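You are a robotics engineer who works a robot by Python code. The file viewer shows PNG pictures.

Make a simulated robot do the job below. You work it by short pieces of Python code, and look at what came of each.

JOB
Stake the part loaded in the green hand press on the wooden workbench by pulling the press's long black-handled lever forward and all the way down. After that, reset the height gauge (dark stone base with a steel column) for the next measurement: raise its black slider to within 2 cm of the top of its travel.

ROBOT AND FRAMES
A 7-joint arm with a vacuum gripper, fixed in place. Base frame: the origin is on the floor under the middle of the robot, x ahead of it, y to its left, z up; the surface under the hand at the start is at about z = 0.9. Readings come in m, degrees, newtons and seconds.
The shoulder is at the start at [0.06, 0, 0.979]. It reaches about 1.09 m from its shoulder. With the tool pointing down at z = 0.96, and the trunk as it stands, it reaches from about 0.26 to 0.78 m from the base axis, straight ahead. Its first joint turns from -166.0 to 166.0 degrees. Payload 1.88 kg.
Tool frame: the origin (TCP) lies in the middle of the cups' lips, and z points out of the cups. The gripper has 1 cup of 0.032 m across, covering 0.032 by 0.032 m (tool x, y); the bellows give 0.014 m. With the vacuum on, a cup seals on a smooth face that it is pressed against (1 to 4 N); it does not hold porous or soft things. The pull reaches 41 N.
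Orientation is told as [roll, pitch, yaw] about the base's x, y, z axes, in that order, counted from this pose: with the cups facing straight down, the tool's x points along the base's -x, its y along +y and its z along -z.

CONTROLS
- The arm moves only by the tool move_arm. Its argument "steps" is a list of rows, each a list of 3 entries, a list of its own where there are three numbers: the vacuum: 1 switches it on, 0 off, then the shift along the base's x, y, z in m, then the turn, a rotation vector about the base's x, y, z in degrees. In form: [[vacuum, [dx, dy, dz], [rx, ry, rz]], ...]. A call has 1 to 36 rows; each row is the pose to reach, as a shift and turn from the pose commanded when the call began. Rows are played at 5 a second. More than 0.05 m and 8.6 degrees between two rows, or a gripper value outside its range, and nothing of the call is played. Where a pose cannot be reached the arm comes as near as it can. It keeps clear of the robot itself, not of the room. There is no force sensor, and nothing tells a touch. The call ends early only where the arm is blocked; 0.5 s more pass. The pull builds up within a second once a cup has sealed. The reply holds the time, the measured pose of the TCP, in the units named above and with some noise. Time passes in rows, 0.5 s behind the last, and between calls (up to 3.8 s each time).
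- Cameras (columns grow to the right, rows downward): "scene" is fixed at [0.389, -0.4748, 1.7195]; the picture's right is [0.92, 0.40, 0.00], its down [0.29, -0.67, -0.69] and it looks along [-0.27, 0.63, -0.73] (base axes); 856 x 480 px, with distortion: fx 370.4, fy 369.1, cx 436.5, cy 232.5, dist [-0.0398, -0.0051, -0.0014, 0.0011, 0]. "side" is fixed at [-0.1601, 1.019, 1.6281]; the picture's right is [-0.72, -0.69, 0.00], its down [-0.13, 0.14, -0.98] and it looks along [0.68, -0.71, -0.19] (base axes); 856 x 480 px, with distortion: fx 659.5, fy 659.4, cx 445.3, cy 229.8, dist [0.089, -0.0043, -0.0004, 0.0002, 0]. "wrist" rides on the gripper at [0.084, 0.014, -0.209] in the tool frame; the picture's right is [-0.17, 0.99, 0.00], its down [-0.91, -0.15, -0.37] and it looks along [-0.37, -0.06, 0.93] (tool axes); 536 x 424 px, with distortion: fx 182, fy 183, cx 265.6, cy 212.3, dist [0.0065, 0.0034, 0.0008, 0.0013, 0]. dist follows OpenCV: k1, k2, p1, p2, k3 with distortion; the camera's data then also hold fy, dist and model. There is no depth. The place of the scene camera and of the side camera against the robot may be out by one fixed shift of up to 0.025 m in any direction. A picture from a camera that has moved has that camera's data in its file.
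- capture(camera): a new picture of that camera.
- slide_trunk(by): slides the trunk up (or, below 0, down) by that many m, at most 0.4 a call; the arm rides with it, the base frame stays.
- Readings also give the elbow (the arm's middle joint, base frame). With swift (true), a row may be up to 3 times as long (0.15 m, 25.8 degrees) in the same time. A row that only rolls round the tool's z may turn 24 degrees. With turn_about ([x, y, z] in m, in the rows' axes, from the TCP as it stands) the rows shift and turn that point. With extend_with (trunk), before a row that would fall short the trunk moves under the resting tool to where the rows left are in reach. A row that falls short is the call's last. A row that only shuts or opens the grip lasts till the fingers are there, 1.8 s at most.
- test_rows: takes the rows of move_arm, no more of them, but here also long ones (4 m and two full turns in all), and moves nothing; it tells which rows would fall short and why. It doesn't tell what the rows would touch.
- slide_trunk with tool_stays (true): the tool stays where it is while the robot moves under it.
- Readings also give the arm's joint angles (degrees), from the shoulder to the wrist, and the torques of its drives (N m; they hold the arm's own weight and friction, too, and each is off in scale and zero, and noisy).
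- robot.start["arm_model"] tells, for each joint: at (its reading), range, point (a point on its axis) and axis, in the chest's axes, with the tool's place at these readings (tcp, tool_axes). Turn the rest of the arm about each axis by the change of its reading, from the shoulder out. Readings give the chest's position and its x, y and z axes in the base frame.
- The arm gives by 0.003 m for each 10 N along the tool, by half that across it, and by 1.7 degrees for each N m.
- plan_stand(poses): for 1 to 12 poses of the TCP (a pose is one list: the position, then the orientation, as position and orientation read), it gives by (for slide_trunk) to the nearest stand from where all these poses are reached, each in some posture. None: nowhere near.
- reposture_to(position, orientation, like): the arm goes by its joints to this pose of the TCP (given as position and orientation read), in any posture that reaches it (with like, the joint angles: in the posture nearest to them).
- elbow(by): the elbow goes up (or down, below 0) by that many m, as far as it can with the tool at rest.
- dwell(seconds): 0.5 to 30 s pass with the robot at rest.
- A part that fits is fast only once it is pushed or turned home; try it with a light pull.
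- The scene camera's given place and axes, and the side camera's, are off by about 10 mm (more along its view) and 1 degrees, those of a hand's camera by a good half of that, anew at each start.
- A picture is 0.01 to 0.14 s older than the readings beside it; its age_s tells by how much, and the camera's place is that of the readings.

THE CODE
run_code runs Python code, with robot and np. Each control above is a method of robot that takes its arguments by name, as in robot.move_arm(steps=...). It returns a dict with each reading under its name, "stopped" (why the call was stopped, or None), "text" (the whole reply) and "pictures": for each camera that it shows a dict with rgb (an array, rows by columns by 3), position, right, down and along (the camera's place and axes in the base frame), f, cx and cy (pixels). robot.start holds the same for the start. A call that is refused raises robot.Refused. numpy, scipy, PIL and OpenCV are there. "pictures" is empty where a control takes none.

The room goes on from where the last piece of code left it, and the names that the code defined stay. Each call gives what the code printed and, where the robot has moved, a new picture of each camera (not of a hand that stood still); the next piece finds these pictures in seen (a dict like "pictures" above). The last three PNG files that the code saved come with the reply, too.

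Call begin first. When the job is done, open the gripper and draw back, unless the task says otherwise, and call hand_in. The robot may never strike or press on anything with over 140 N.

Request:
begin()

```text
The code runs in /workdir/runs/start0.
time: 0.0
position: [0.3803, 0.0577, 1.28]
orientation: [-0.1, 0.0, 0.0]
joint angles: [-10.1, -1.4, -8.1, 72.9, -69.2, 158.5, -59.1]
joint torques: [-0.2, -5.42, -7.0, -6.14, 0.04, 0.0, -0.02]
elbow: [0.0608, 0.002, 1.3776]
trunk travel left (down, up): [-0.422, 0.168]
chest position: [-0.0012, 0.0004, 0.9788]
chest axes: [[1.0, 0.0, 0.0], [0.0, 1.0, -0.0004], [0.0, 0.0004, 1.0]]
at 0 s; pictures: scene, wrist, side
```

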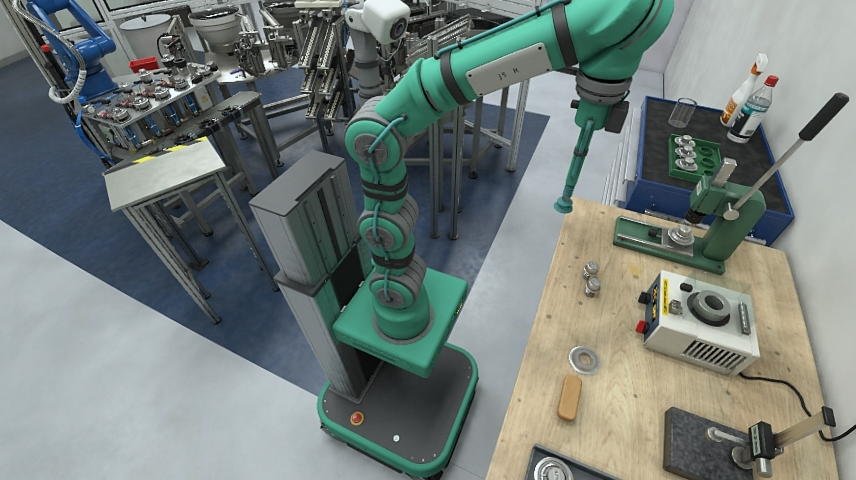

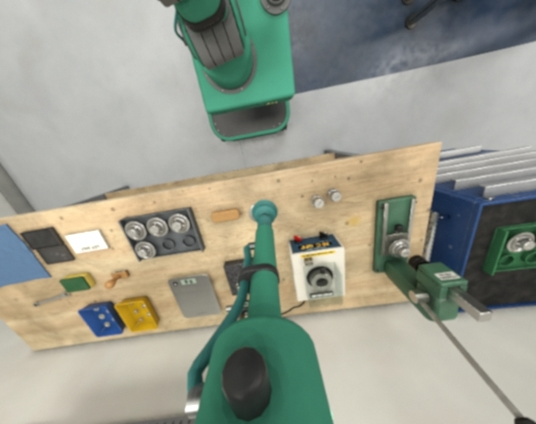

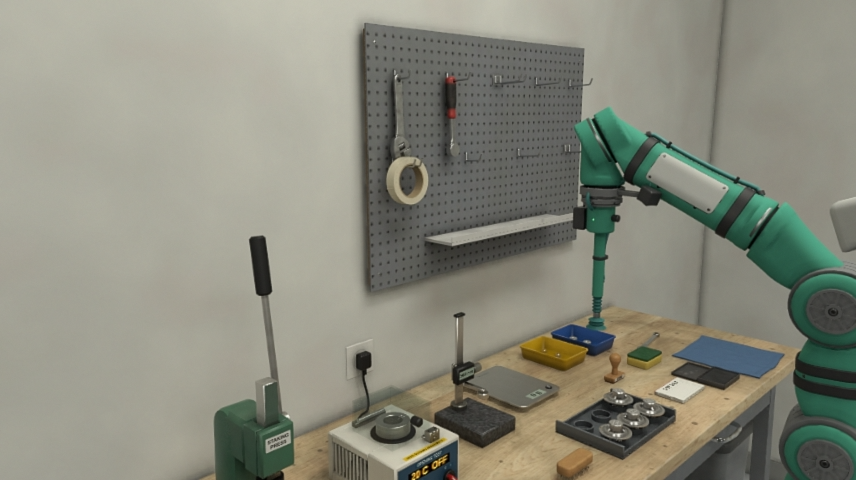

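```python
import cv2, json
from PIL import Image
print({k:v for k,v in robot.start.items() if k not in('pictures','text')})
P=robot.start['pictures']
for k,p in P.items():
    print(k,{a:b for a,b in p.items() if a!='rgb'})
def crop(p,box,s,name):
    im=Image.fromarray(p['rgb']).crop(box)
    im=im.resize((im.width*s,im.height*s),Image.LANCZOS); im.save(name)
crop(P['scene'],(590,60,856,300),4,'a.png')
crop(P['scene'],(630,360,856,480),5,'b.png')
crop(P['side'],(190,220,560,480),3,'c.png')
```

```text
{'stopped': None, 'time': 0.0, 'position': [0.3803, 0.0577, 1.28], 'orientation': [-0.1, 0.0, 0.0], 'joint angles': [-10.1, -1.4, -8.1, 72.9, -69.2, 158.5, -59.1], 'joint torques': [-0.2, -5.42, -7.0, -6.14, 0.04, 0.0, -0.02], 'elbow': [0.0608, 0.002, 1.3776], 'trunk travel left (down, up)': [-0.422, 0.168], 'chest position': [-0.0012, 0.0004, 0.9788], 'chest axes': [[1.0, 0.0, 0.0], [0.0, 1.0, -0.0004], [0.0, 0.0004, 1.0]], 'arm_model': {'at': [-10.13, -1.4, -8.1, 72.89, -69.2, 158.52, -59.07], 'range': [[-164.0, 164.0], [-84.0, 118.0], [-26.0, 95.0], [2.0, 147.0], [-164.0, 164.0], [-164.0, 164.0], [-172.0, 172.0]], 'point': [[0.06, -0.0003, -0.1724], [0.06, -0.0004, 0.0006], [0.0552, -0.0013, 0.1988], [0.0614, -0.0003, 0.4009], [0.1517, 0.0158, 0.491], [0.3806, 0.0566, 0.6076], [0.3806, 0.0566, 0.5376]], 'axis': [[0.0, 0.0004, -1.0], [-0.1758, 0.9844, 0.0004], [-0.1758, 0.9844, 0.0004], [-0.1758, 0.9844, 0.0004], [0.8801, 0.157, 0.4481], [0.7431, 0.4453, -0.4995], [0.0004, 0.001, -1.0]], 'slides': [False, False, False, False, False, False, False], 'tcp': [0.3807, 0.0569, 0.3016], 'tool_axes': [[-1.0, 0.0004, -0.0004], [0.0004, 1.0, 0.0009], [0.0004, 0.001, -1.0]]}}
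scene {'position': array([ 0.389 , -0.4748,  1.7195]), 'right': array([0.9163, 0.4005, 0.    ]), 'down': array([ 0.2917, -0.6674, -0.6852]), 'along': array([-0.2745,  0.6279, -0.7283]), 'f': 370.4, 'cx': 436.5, 'cy': 232.5, 'fy': 369.1, 'dist': array([-0.0398, -0.0051, -0.0014,  0.0011,  0.    ]), 'model': 'radial', 'age_s': 0.108}
wrist {'position': array([0.2971, 0.0734, 1.4872]), 'right': array([ 1.664e-01,  9.860e-01, -5.000e-04]), 'down': array([ 0.9137, -0.1541,  0.3761]), 'along': array([ 0.3707, -0.063 , -0.9266]), 'f': 182.0, 'cx': 265.6, 'cy': 212.3, 'fy': 183.0, 'dist': array([0.0065, 0.0034, 0.0008, 0.0013, 0.    ]), 'model': 'radial', 'age_s': 0.041}
side {'position': array([-0.1601,  1.019 ,  1.6281]), 'right': array([-0.7237, -0.6901,  0.    ]), 'down': array([-0.1295,  0.1358, -0.9822]), 'along': array([ 0.6779, -0.7108, -0.1876]), 'f': 659.5, 'cx': 445.3, 'cy': 229.8, 'fy': 659.4, 'dist': array([ 0.089 , -0.0043, -0.0004,  0.0002,  0.    ]), 'model': 'radial', 'age_s': 0.077}
at 0 s; pictures: a.png, b.png, c.png
```

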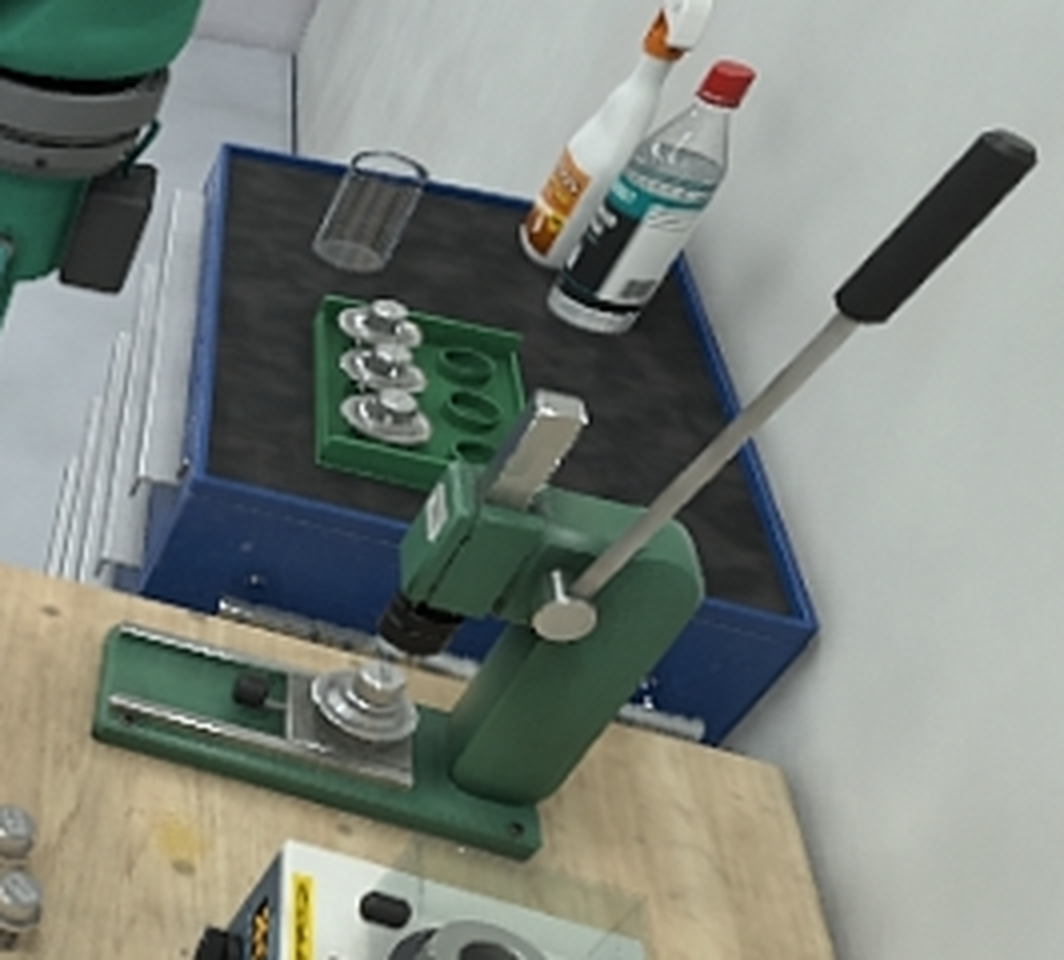

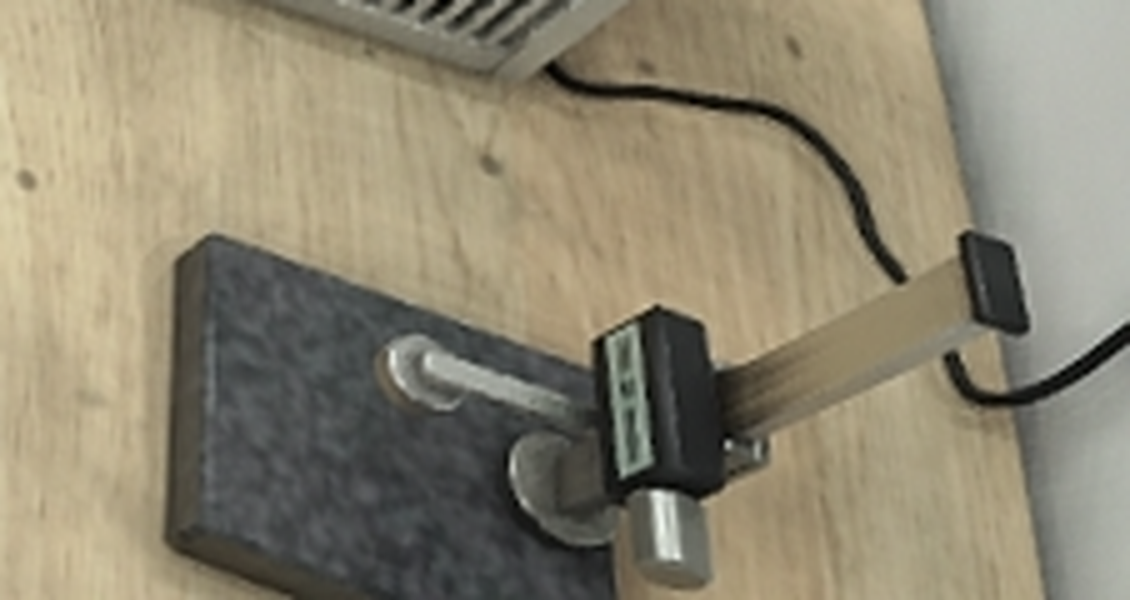

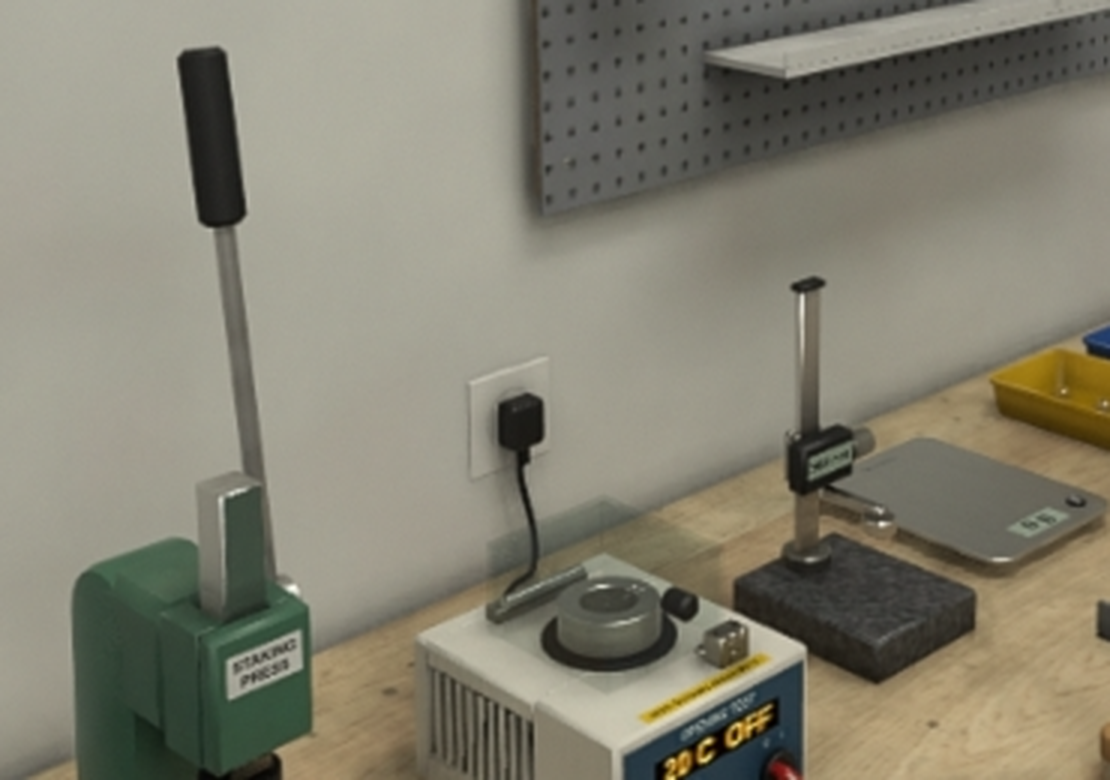

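```python
from scipy.spatial.transform import Rotation as Rot
def Kd(p): return np.array([[p['f'],0,p['cx']],[0,p['fy'],p['cy']],[0,0,1.]]),np.array(p['dist'],float)
def Rm(p):
    R=np.array([p['right'],p['down'],p['along']],float); u,s,v=np.linalg.svd(R); return u@v
def ray(p,uv):
    K,d=Kd(p); n=cv2.undistortPoints(np.array([[uv]],float),K,d)[0,0]
    r=Rm(p).T@np.array([n[0],n[1],1]); return np.array(p['position'],float),r/np.linalg.norm(r)
def proj(p,X):
    K,d=Kd(p); X=np.atleast_2d(np.array(X,float)); c=(X-p['position'])@Rm(p).T
    return cv2.projectPoints(c,np.zeros(3),np.zeros(3),K,d)[0][:,0]
def tri(*obs):
    A=np.zeros((3,3));b=np.zeros(3);rs=[]
    for p,uv in obs:
        o,r=ray(p,uv);M=np.eye(3)-np.outer(r,r);A+=M;b+=M@o;rs.append((o,M))
    X=np.linalg.solve(A,b); return X.round(4),[round(float(np.linalg.norm(M@(X-o))),4) for o,M in rs]
def onz(p,uv,z):
    o,r=ray(p,uv); return (o+r*(z-o[2])/r[2]).round(4)
S,D,W=P['scene'],P['side'],P['wrist']
print('tcp',tri((S,(563,207)),(D,(597,325))),proj(S,[0.3803,0.0577,1.28]),proj(D,[0.3803,0.0577,1.28]),proj(W,[0.3803,0.0577,1.28]))
print('handle top',tri((S,(590+1008/4,60+147/4)),(D,(190+202/3,220+52/3))))
print('handle bot',tri((S,(590+860/4,60+305/4)),(D,(190+222/3,220+222/3))))
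print('hub',tri((S,(590+563/4,60+620/4)),(D,(190+285/3,220+592/3)),(W,(413,297))))
print('ram top',tri((S,(590+560/4,60+405/4)),(D,(190+228/3,220+483/3)),(W,(485,315))))
print('gauge top',tri((S,(630+995/5,360+282/5)),(D,(190+808/3,220+284/3))))
print('gauge knob',tri((S,(630+672/5,360+570/5)),(D,(190+868/3,220+438/3))))
print('gauge probe',tri((S,(630+420/5,360+370/5)),(D,(190+878/3,220+516/3))))
crop(W,(200,150,536,424),3,'a.png')
```

```text
tcp (array([0.3982, 0.0675, 1.2612]), [0.0046, 0.0046]) [[551.9387574  200.66172615]] [[607.48644082 313.97435481]] [[264.35145034 212.72504522]]
handle top (array([0.8466, 0.4339, 1.407 ]), [0.0059, 0.0059])
handle bot (array([0.8344, 0.4355, 1.3107]), [0.0081, 0.0081])
hub (array([0.8009, 0.425 , 1.0822]), [0.0073, 0.0028, 0.0069])
ram top (array([0.7484, 0.4913, 1.1885]), [0.0097, 0.0045, 0.008])
gauge top (array([ 0.869 , -0.0993,  1.1385]), [0.0102, 0.0102])
gauge knob (array([ 0.8553, -0.1576,  0.9942]), [0.0098, 0.0098])
gauge probe (array([ 0.7926, -0.1003,  0.9621]), [0.0068, 0.0068])
at 0 s; pictures: a.png
```

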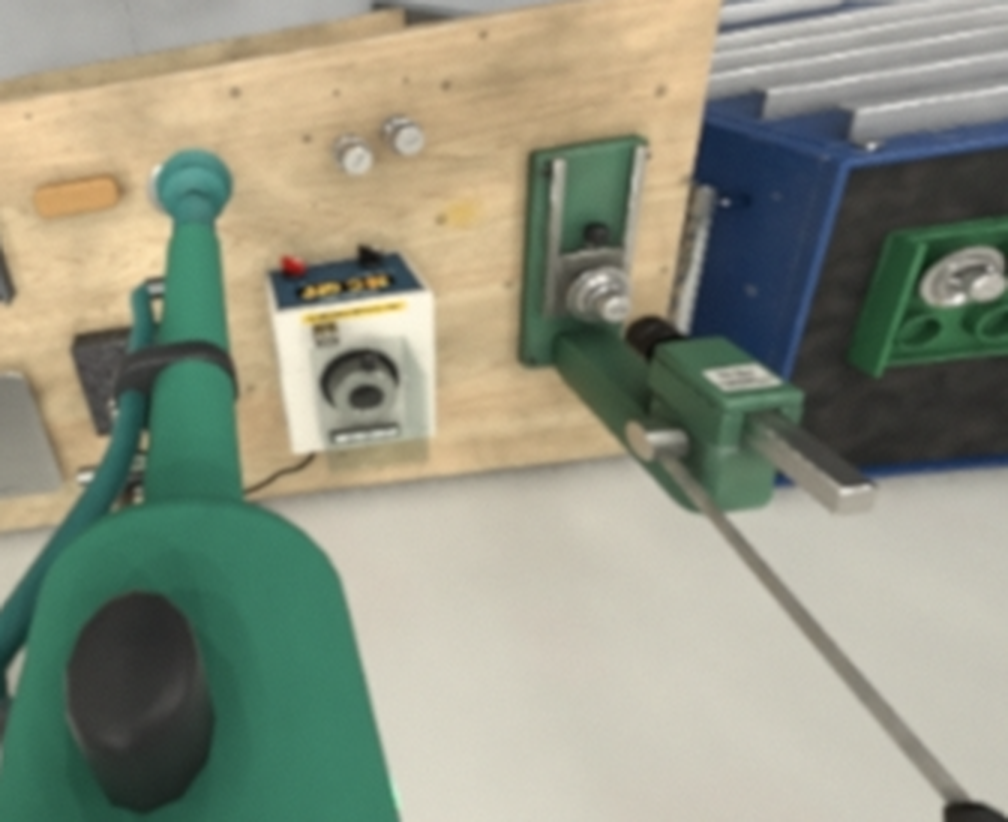

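```python
R0=np.diag([-1.,1,-1])
def Rof(rpy): return Rot.from_euler('xyz',rpy,degrees=True).as_matrix()@R0
def rpyof(R): return Rot.from_matrix(R@R0).as_euler('xyz',degrees=True)
cmd={'p':np.array([0.3803,0.0577,1.28]),'R':Rof([0,0,0])}
last=dict(robot.start)
LOG=[]
def show(r):
    print({k:r[k] for k in ('time','position','orientation','joint angles','joint torques','stopped') if k in r}, 'chest z',r['chest position'][2])
def mkrows(way,vac=0,step=0.03,ang=6,start=None):
    p0,Rr0=(cmd['p'],cmd['R']) if start is None else start
    rows=[];poses=[];p,R=p0,Rr0
    for q,Q in way:
        q=np.array(q,float); rv=Rot.from_matrix(Q@R.T).as_rotvec()
        n=max(1,int(np.ceil(np.linalg.norm(q-p)/step-1e-6)),int(np.ceil(np.degrees(np.linalg.norm(rv))/ang-1e-6)))
        for i in range(1,n+1):
            poses.append((p+(q-p)*i/n,Rot.from_rotvec(rv*i/n).as_matrix()@R))
        p,R=q,Q
    return poses
def torows(poses,vac=0):
    return [[vac,[float(x) for x in (p-cmd['p'])],[float(x) for x in Rot.from_matrix(R@cmd['R'].T).as_rotvec(degrees=True)]] for p,R in poses]
def go(way,vac=0,step=0.03,ang=6,quiet=False,**kw):
    global last
    poses=mkrows(way,vac,step,ang)
    while poses:
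        ch,poses=poses[:36],poses[36:]
        r=robot.move_arm(steps=torows(ch,vac),**kw); last=r
        cmd['p'],cmd['R']=ch[-1]
        err=np.array(r['position'])-cmd['p']; ea=Rot.from_matrix(Rof(r['orientation'])@cmd['R'].T).as_rotvec(degrees=True)
        if not quiet: show(r); print('  err mm',(err*1000).round(1),'deg',ea.round(2))
        if r['stopped']:
            print('STOPPED',r['text']); cmd['p']=np.array(r['position']);cmd['R']=Rof(r['orientation']); break
    return r
def test(way):
    r=robot.test_rows(steps=torows([(np.array(q,float),Q) for q,Q in way])); print(r['text']); return r
def snap(tag,cams=('scene','side','wrist')):
    d={'tag':tag,'p':np.array(last['position']),'rpy':last['orientation'],'q':last['joint angles']}
    for c in cams: d[c]=robot.capture(camera=c)['pictures'][c]
    LOG.append(d); return d
LOG.append({'tag':'start','p':np.array(last['position']),'rpy':last['orientation'],'q':last['joint angles'],**P})
test([([0.55,0.3,1.25],Rof([0,-35,20]))])
r=go([([0.55,0.3,1.25],Rof([0,-35,20]))]); print(r['text']); print(r['pictures'].keys())
snap('v1');
```

```text
every row is in reach
{'time': 3.1, 'position': [0.5494, 0.3, 1.2493], 'orientation': [0.1, -35.1, 19.7], 'joint angles': [-36.5, -1.4, 2.8, 75.3, -33.7, 82.5, -6.3], 'joint torques': [0.42, -7.81, -9.76, -7.06, -0.06, -0.36, -0.1], 'stopped': None} chest z 0.9788
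  err mm [-0.6 -0.  -0.7] deg [ 0.11 -0.07 -0.24]
time: 3.1
position: [0.5494, 0.3, 1.2493]
orientation: [0.1, -35.1, 19.7]
joint angles: [-36.5, -1.4, 2.8, 75.3, -33.7, 82.5, -6.3]
joint torques: [0.42, -7.81, -9.76, -7.06, -0.06, -0.36, -0.1]
elbow: [0.0943, 0.0252, 1.3744]
joints allow a turn about the tool's z of: [180.0, -160.0]
trunk travel left (down, up): [-0.422, 0.168]
chest position: [-0.0011, 0.0006, 0.9788]
chest axes: [[1.0, 0.0, -0.0001], [0.0, 1.0, -0.0006], [0.0001, 0.0006, 1.0]]
dict_keys([])
at 3 s; pictures: scene, wrist, side
```

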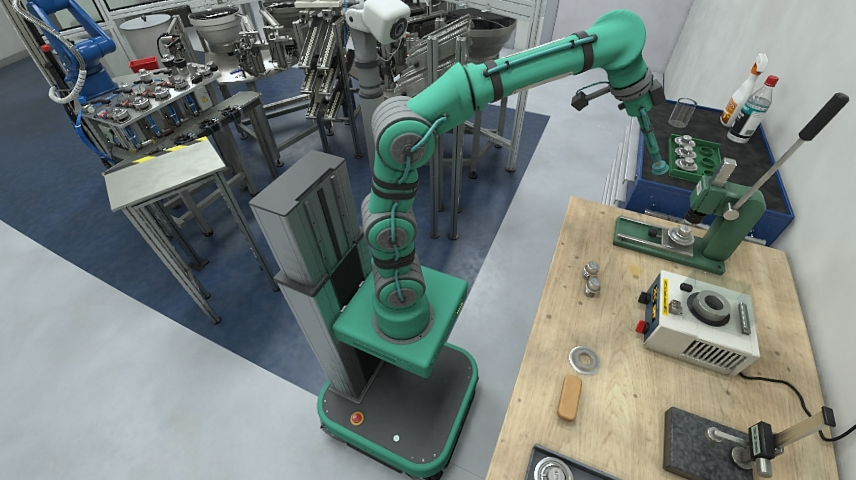

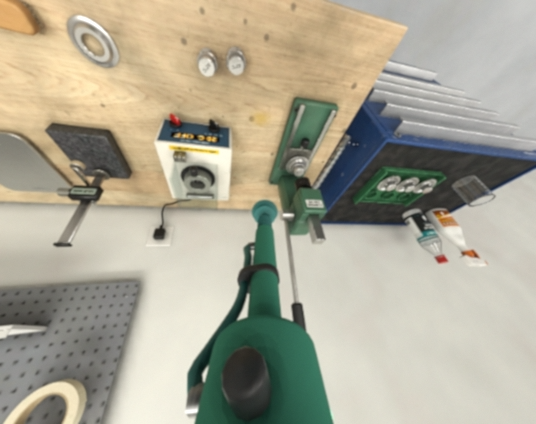

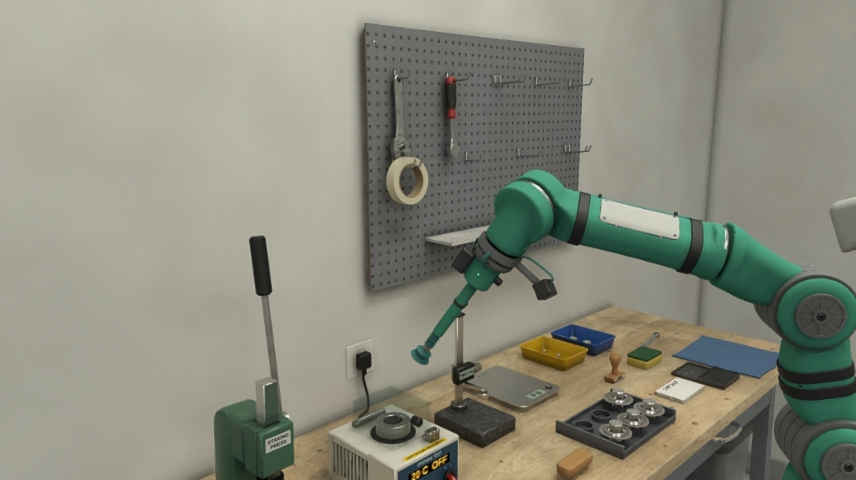

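```python
test([([0.70,0.30,1.38],Rof([0,-75,30])),([0.58,0.50,1.2],Rof([0,-55,20])),([0.68,0.25,1.15],Rof([0,-55,50]))])
r=go([([0.70,0.30,1.38],Rof([0,-75,30]))]); snap('v2')
r=go([([0.58,0.50,1.2],Rof([0,-55,20]))]); snap('v3')
r=go([([0.58,0.35,1.2],Rof([0,-55,40])),([0.68,0.28,1.15],Rof([0,-55,50]))]); snap('v4')
def sheet(ds,name):
    rows=[]
    for d in ds:
        w=np.zeros((480,536,3),np.uint8); w[:424]=d['wrist']['rgb']
        rows.append(np.hstack([d['scene']['rgb'][:,400:],w,d['side']['rgb'][:,150:]]))
    Image.fromarray(np.vstack(rows)).save(name)
sheet(LOG[-3:-1],'a.png')
```

```text
every row is in reach
{'time': 5.7, 'position': [0.7005, 0.3012, 1.3786], 'orientation': [-0.6, -75.1, 30.6], 'joint angles': [-21.6, -5.2, 10.1, 77.7, 13.6, 27.5, -28.3], 'joint torques': [-0.25, -7.63, -11.19, -7.72, 0.11, -0.5, -0.04], 'stopped': None} chest z 0.9788
  err mm [ 0.5  1.2 -1.4] deg [-0.08 -0.16  0.02]
{'time': 8.2, 'position': [0.5798, 0.5012, 1.1983], 'orientation': [-0.1, -55.2, 20.0], 'joint angles': [-55.6, 4.8, 14.0, 73.8, -55.9, 53.9, 39.5], 'joint torques': [0.5, -11.13, -12.89, -7.53, -0.57, -0.42, -0.04], 'stopped': None} chest z 0.9788
  err mm [-0.2  1.2 -1.7] deg [ 0.01 -0.21 -0.08]
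{'time': 10.7, 'position': [0.6803, 0.2799, 1.1514], 'orientation': [0.0, -54.8, 50.3], 'joint angles': [-10.8, -2.9, 19.2, 83.6, 35.1, 50.9, -78.0], 'joint torques': [-0.41, -9.46, -12.48, -7.51, 0.65, -0.09, 0.0], 'stopped': None} chest z 0.9788
  err mm [ 0.3 -0.1  1.4] deg [-0.15  0.13  0.3 ]
at 11 s; pictures: scene, wrist, side, a.png
```

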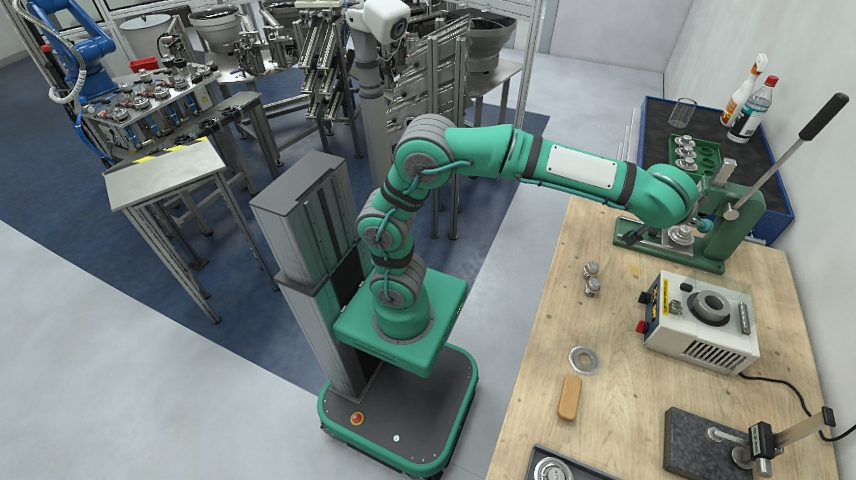

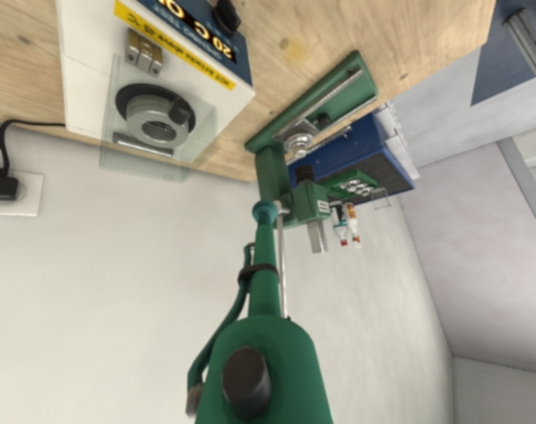

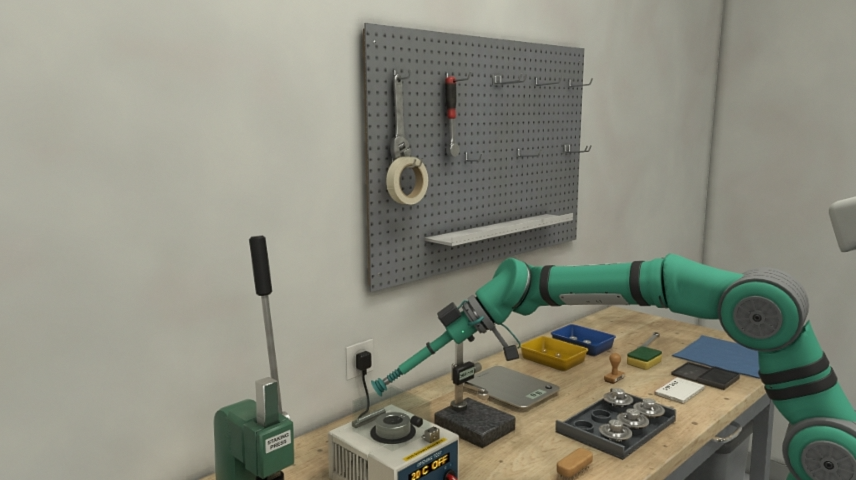

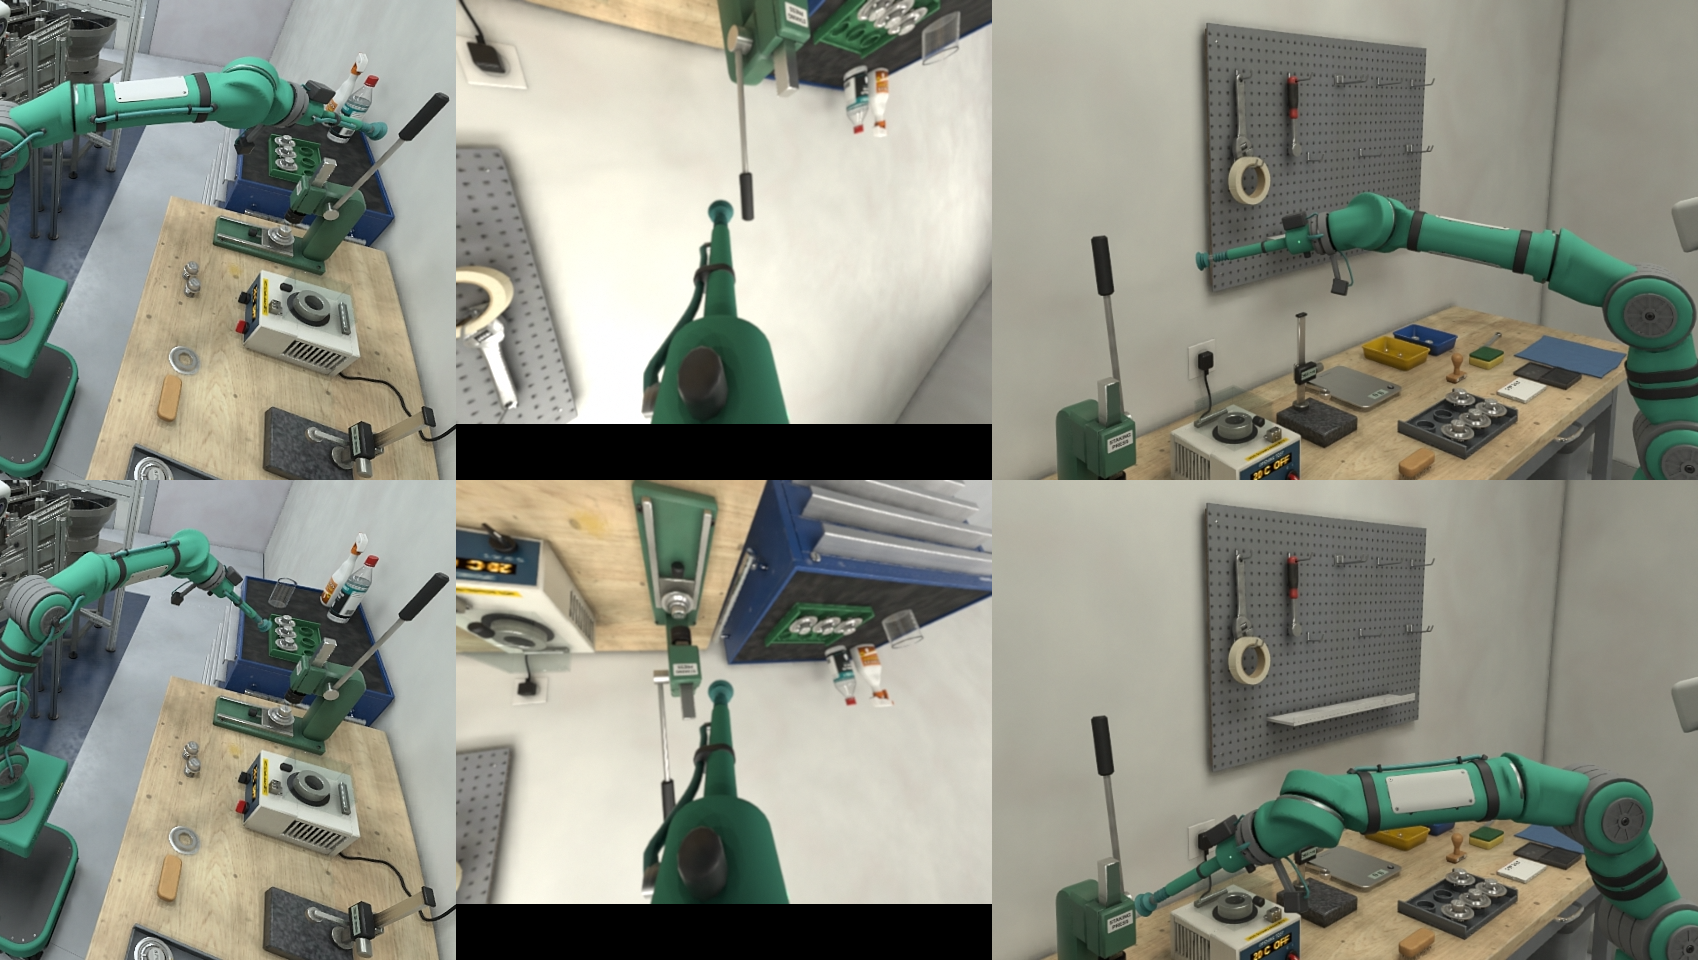

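```python
r=go([([0.66,0.10,1.17],Rof([0,-55,10])),([0.72,0.02,1.10],Rof([0,-60,-10]))]); snap('v5')
r=go([([0.68,-0.1,1.13],Rof([0,-60,0])),([0.72,-0.22,1.08],Rof([0,-60,10]))]); snap('v6')
sheet(LOG[-2:-1],'a.png')
```

```text
{'time': 13.6, 'position': [0.7185, 0.0206, 1.0999], 'orientation': [0.1, -60.3, -9.9], 'joint angles': [-9.3, -19.4, 36.1, 93.0, -62.4, 23.1, 58.9], 'joint torques': [-0.49, -6.93, -12.38, -7.74, -0.34, -0.18, 0.0], 'stopped': None} chest z 0.9788
  err mm [-1.5  0.6 -0.1] deg [-0.   -0.3   0.19]
{'time': 16.8, 'position': [0.7187, -0.222, 1.0796], 'orientation': [0.1, -60.1, 10.0], 'joint angles': [34.0, -5.4, 33.1, 83.2, 55.8, 47.3, -100.2], 'joint torques': [-0.17, -10.37, -14.19, -7.52, 0.69, 0.04, -0.02], 'stopped': None} chest z 0.9788
  err mm [-1.3 -2.  -0.4] deg [ 0.07 -0.09  0.09]
at 17 s; pictures: scene, wrist, side, a.png
```

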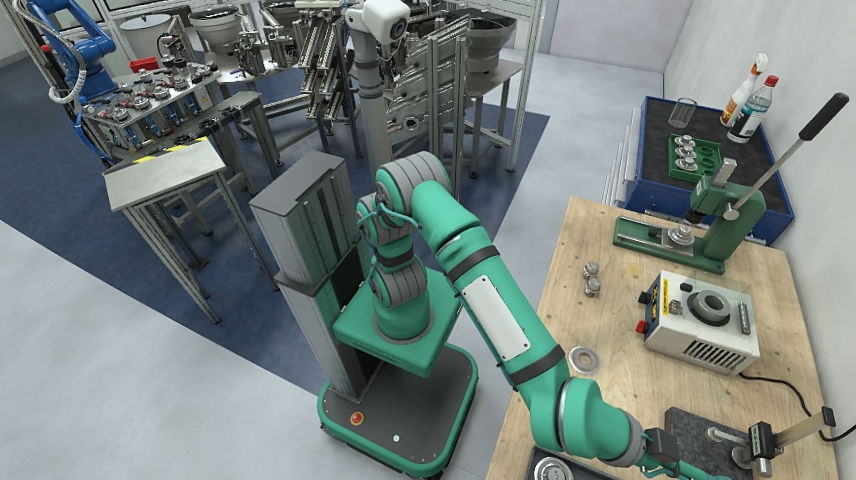

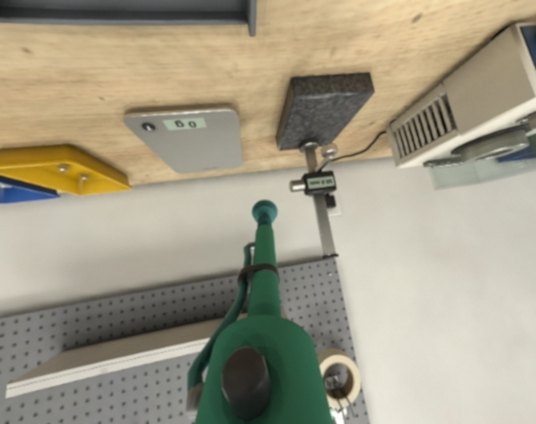

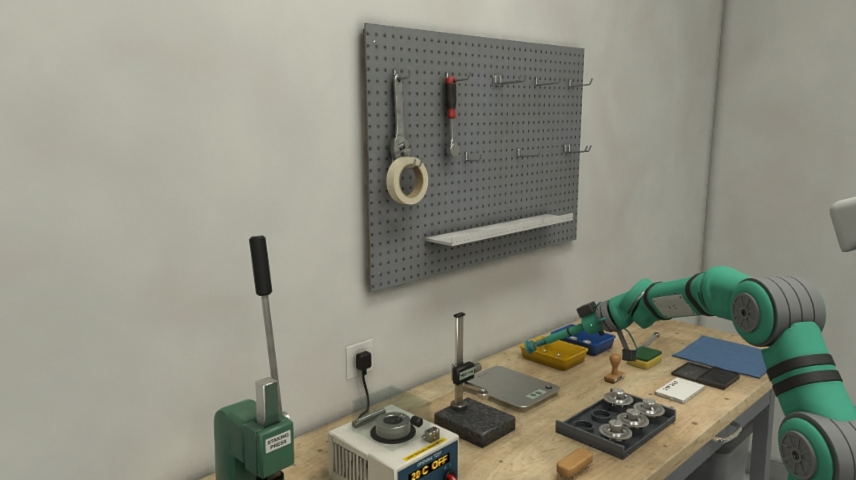

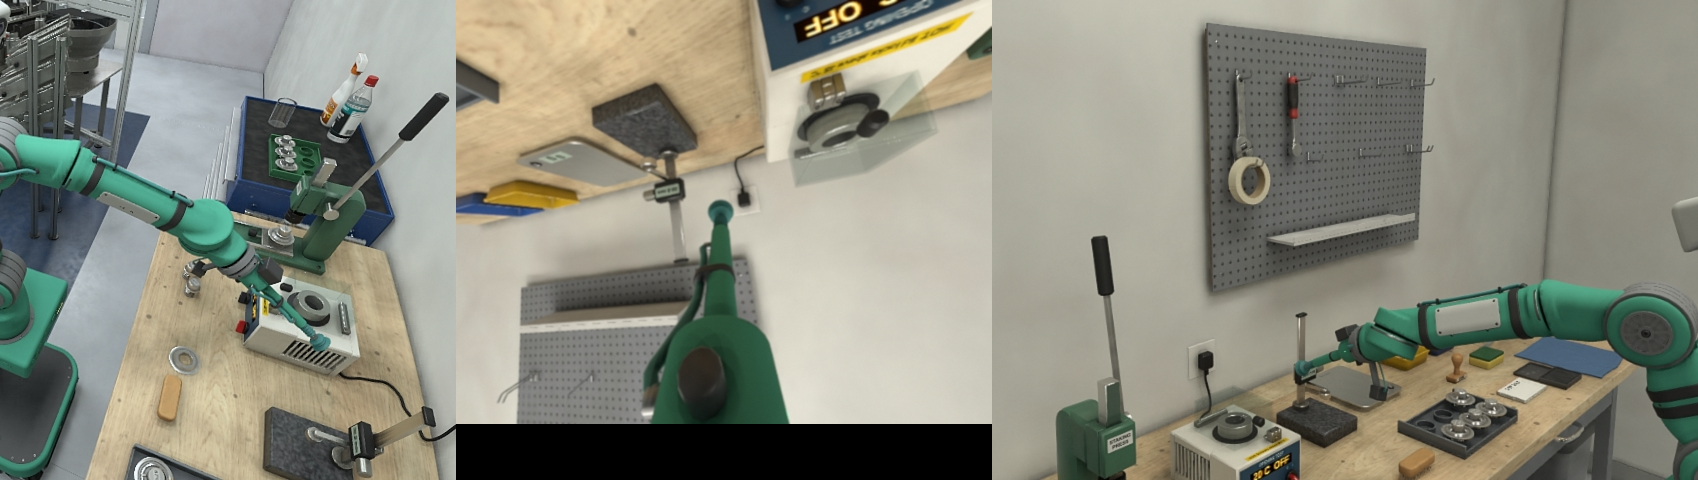

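```python
from PIL import ImageDraw
def tile(p,c,h=25,s=8,marks=(),label=''):
    x0,y0=int(round(c[0]))-h,int(round(c[1]))-h
    im=Image.fromarray(p['rgb']).crop((x0,y0,x0+2*h,y0+2*h)).resize((2*h*s,2*h*s),Image.BICUBIC)
    d=ImageDraw.Draw(im)
    for x in range((x0//10+1)*10,x0+2*h,10):
        X=(x-x0+.5)*s; d.line([X,0,X,8],fill='yellow'); d.text((X-8,9),str(x),fill='yellow')
        for y in range((y0//10+1)*10,y0+2*h,10):
            Y=(y-y0+.5)*s; d.rectangle([X-1,Y-1,X,Y],fill='yellow')
    for y in range((y0//10+1)*10,y0+2*h,10):
        Y=(y-y0+.5)*s; d.line([0,Y,8,Y],fill='yellow'); d.text((9,Y-5),str(y),fill='yellow')
    for m in marks:
        m=np.atleast_2d(m); pts=[((u-x0+.5)*s,(v-y0+.5)*s) for u,v in m]
        if len(pts)==1: X,Y=pts[0]; d.line([X-5,Y,X+5,Y],fill='red'); d.line([X,Y-5,X,Y+5],fill='red')
        else: d.line(pts,fill='red')
    d.text((30,2*h*s-14),label,fill='red'); return im
def grid(ims,n,name):
    w,h=ims[0].size; G=Image.new('RGB',(w*n,h*((len(ims)+n-1)//n)))
    for i,im in enumerate(ims): G.paste(im,((i%n)*w,(i//n)*h))
    G.save(name)
def cupring(d,r=0.016):
    R=Rof(d['rpy']); a=np.linspace(0,2*np.pi,30)
    return d['p']+r*(np.outer(np.cos(a),R[:,0])+np.outer(np.sin(a),R[:,1]))
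grid([tile(d['scene'],proj(d['scene'],d['p'])[0]+[8,5],marks=[proj(d['scene'],cupring(d))],label=d['tag']) for d in LOG],4,'a.png')
grid([tile(d['side'],proj(d['side'],d['p'])[0]+[-8,8],marks=[proj(d['side'],cupring(d))],label=d['tag']) for d in LOG],4,'b.png')
for d in LOG: print(d['tag'],proj(d['scene'],d['p']).round(1),proj(d['side'],d['p']).round(1))
```

```text
start [[551.9 200.7]] [[607.5 314. ]]
v1 [[649.5 163.6]] [[434.6 343.3]]
v2 [[763.5 126.4]] [[371.5 250.7]]
v3 [[656.1 140.1]] [[320.6 409.1]]
v4 [[692.7 219.1]] [[390.4 374.7]]
v5 [[705.3 333.8]] [[470.4 356.7]]
v6 [[703.4 472.9]] [[537.7 337.2]]
at 17 s; pictures: a.png, b.png
```

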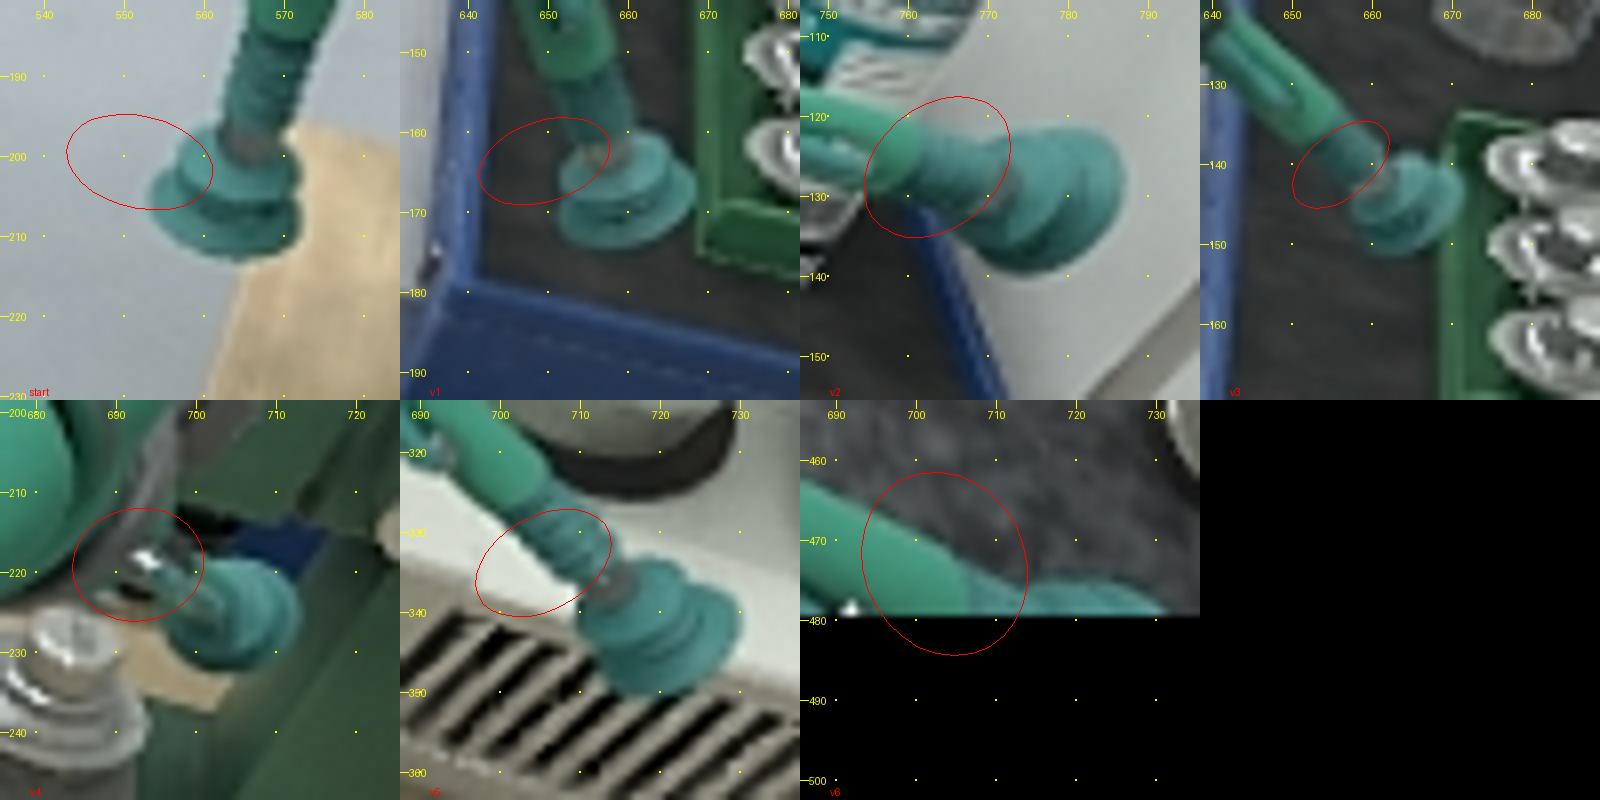

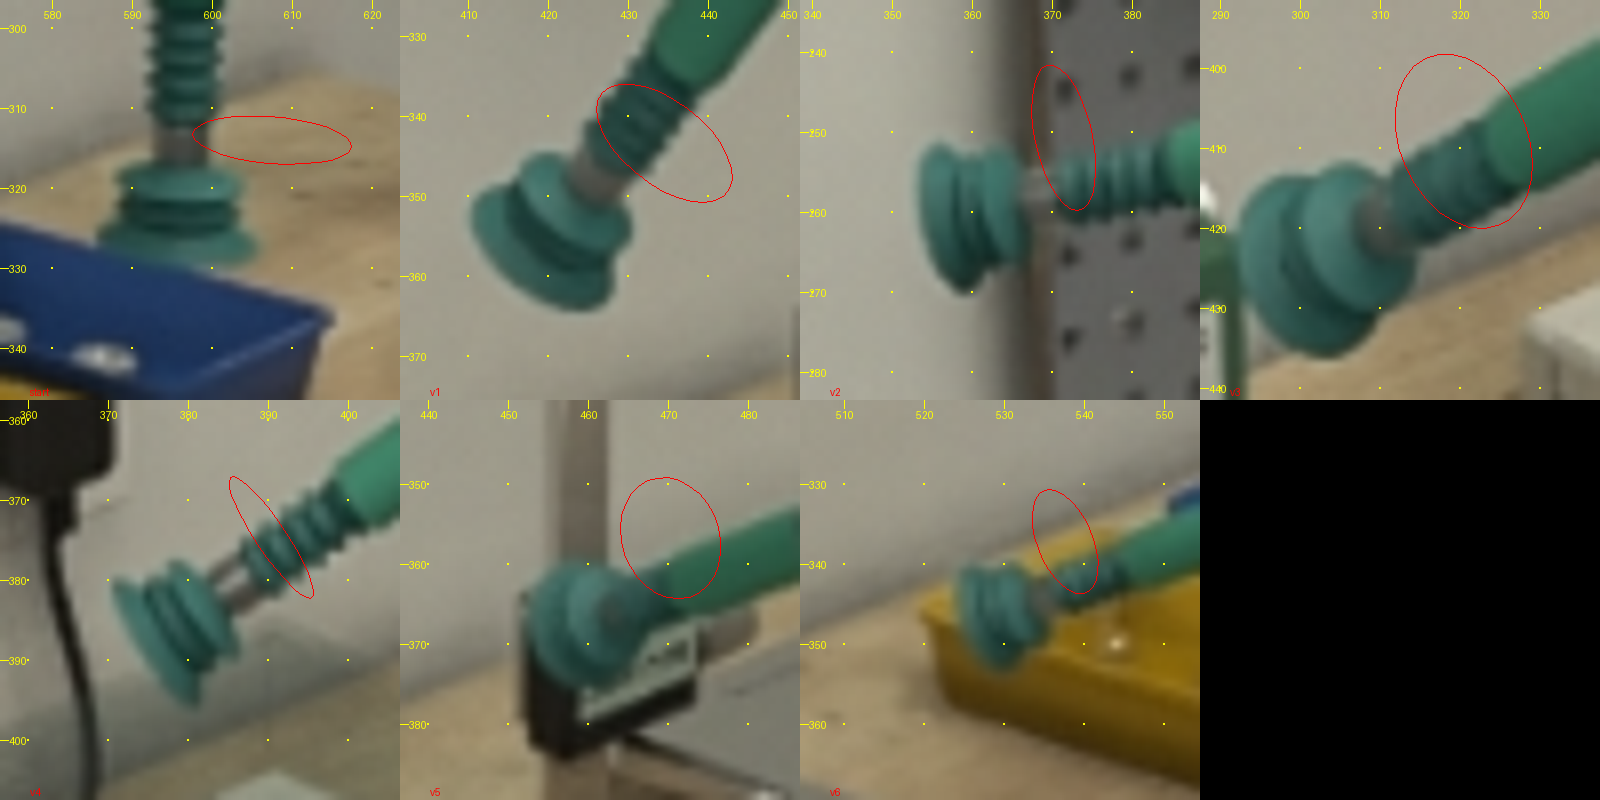

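```python
from scipy.optimize import least_squares
tcp_obs={'scene':{0:(562.7,207.2),1:(660,169.1),2:(778,130.6),3:(665.4,146),4:(704.7,225.4),5:(721.4,343.9)},
'side':{0:(595.6,327),1:(419,357),2:(357.4,260.8),3:(301,424.9),4:(376,388),5:(459,367.8),6:(527.9,346.7)}}
def adj(p,x,local=False):
    q=dict(p);R=Rm(p); Rn=Rot.from_rotvec(x[3:6]).as_matrix()@R
    q['position']=np.array(p['position'])+(R.T@x[:3] if local else x[:3]); q['right'],q['down'],q['along']=Rn; return q
CAL={}
for c in tcp_obs:
    def f(x):
        q=adj(P[c],x); return np.r_[np.concatenate([(proj(q,LOG[i]['p'])[0]-uv)/0.6 for i,uv in tcp_obs[c].items()]),x[:3]/0.02,x[3:]/0.015]
    s=least_squares(f,np.zeros(6)); CAL[c]=s.x; print(c,s.x.round(4),(s.fun*0.6).round(1))
S=adj(P['scene'],CAL['scene']);D=adj(P['side'],CAL['side'])
F={'htop':((590+1008/4,60+147/4),(190+202/3,220+52/3)),'hbot':((590+860/4,60+305/4),(190+222/3,220+222/3)),
'ram':((590+560/4,60+405/4),(190+228/3,220+483/3)),'gtop':((630+995/5,360+282/5),(190+808/3,220+284/3)),
'probe':((630+420/5,360+370/5),(190+878/3,220+516/3)),'hub':((590+563/4,60+620/4),(190+285/3,220+592/3)),
'gb1':((630+212/5,360+237/5),(190+880/3,220+648/3))}
X={}
for k,(a,b) in F.items():
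    X[k],e=tri((S,np.array(a)-.5),(D,np.array(b)-.5)); print(k,X[k],e)
ims=[]
for k,idx in (('htop',[2]),('hbot',[0,1,2,3]),('hub',[0,1,2,3]),('ram',[0,1,2,3,4])):
    for i in idx:
        w=LOG[i]['wrist']; uv=proj(w,X[k])[0]; ims.append(tile(w,uv,marks=[uv],h=20,s=8,label=f'{k} {i}'))
grid(ims,5,'a.png')
ims=[]
for k,idx in (('gtop',[1,5,6]),('probe',[1,5,6]),('gb1',[1,5,6])):
    for i in idx:
        w=LOG[i]['wrist']; uv=proj(w,X[k])[0]; ims.append(tile(w,uv,marks=[uv],h=20,s=8,label=f'{k} {i}'))
grid(ims,5,'b.png')
ims=[]
for w in (S,D):
  for k in X:
        uv=proj(w,X[k])[0]; ims.append(tile(w,uv,marks=[uv],h=20,s=8,label=f'{k}'))
grid(ims,5,'c.png')
```

```text
scene [-0.0139  0.0068 -0.0114 -0.0193  0.0055 -0.0018] [-0.1 -0.   0.3  0.1 -0.1  0.2 -0.2 -0.4  0.2  0.2 -0.1 -0.1 -0.4  0.2
 -0.3 -0.8  0.2 -0.1]
side [-0.001  -0.0277  0.012  -0.0027 -0.0025  0.0051] [ 0.1  0.1  0.5 -0.3 -0.5  0.7  0.   0.1 -0.2 -0.8 -0.1 -0.2  0.1  0.4
 -0.  -0.8  0.4 -0.1 -0.1  0.2]
htop [0.8138 0.4197 1.4207] [0.0013, 0.0013]
hbot [0.8003 0.4209 1.328 ] [0.0009, 0.0009]
ram [0.7199 0.4706 1.212 ] [0.0005, 0.0005]
gtop [ 0.8285 -0.0989  1.1637] [0.0, 0.0]
probe [ 0.7525 -0.0985  0.9966] [0.0015, 0.0015]
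hub [0.7676 0.4075 1.1103] [0.0028, 0.0028]
gb1 [ 0.7048 -0.042   0.9309] [0.0018, 0.0018]
at 17 s; pictures: a.png, b.png, c.png
```

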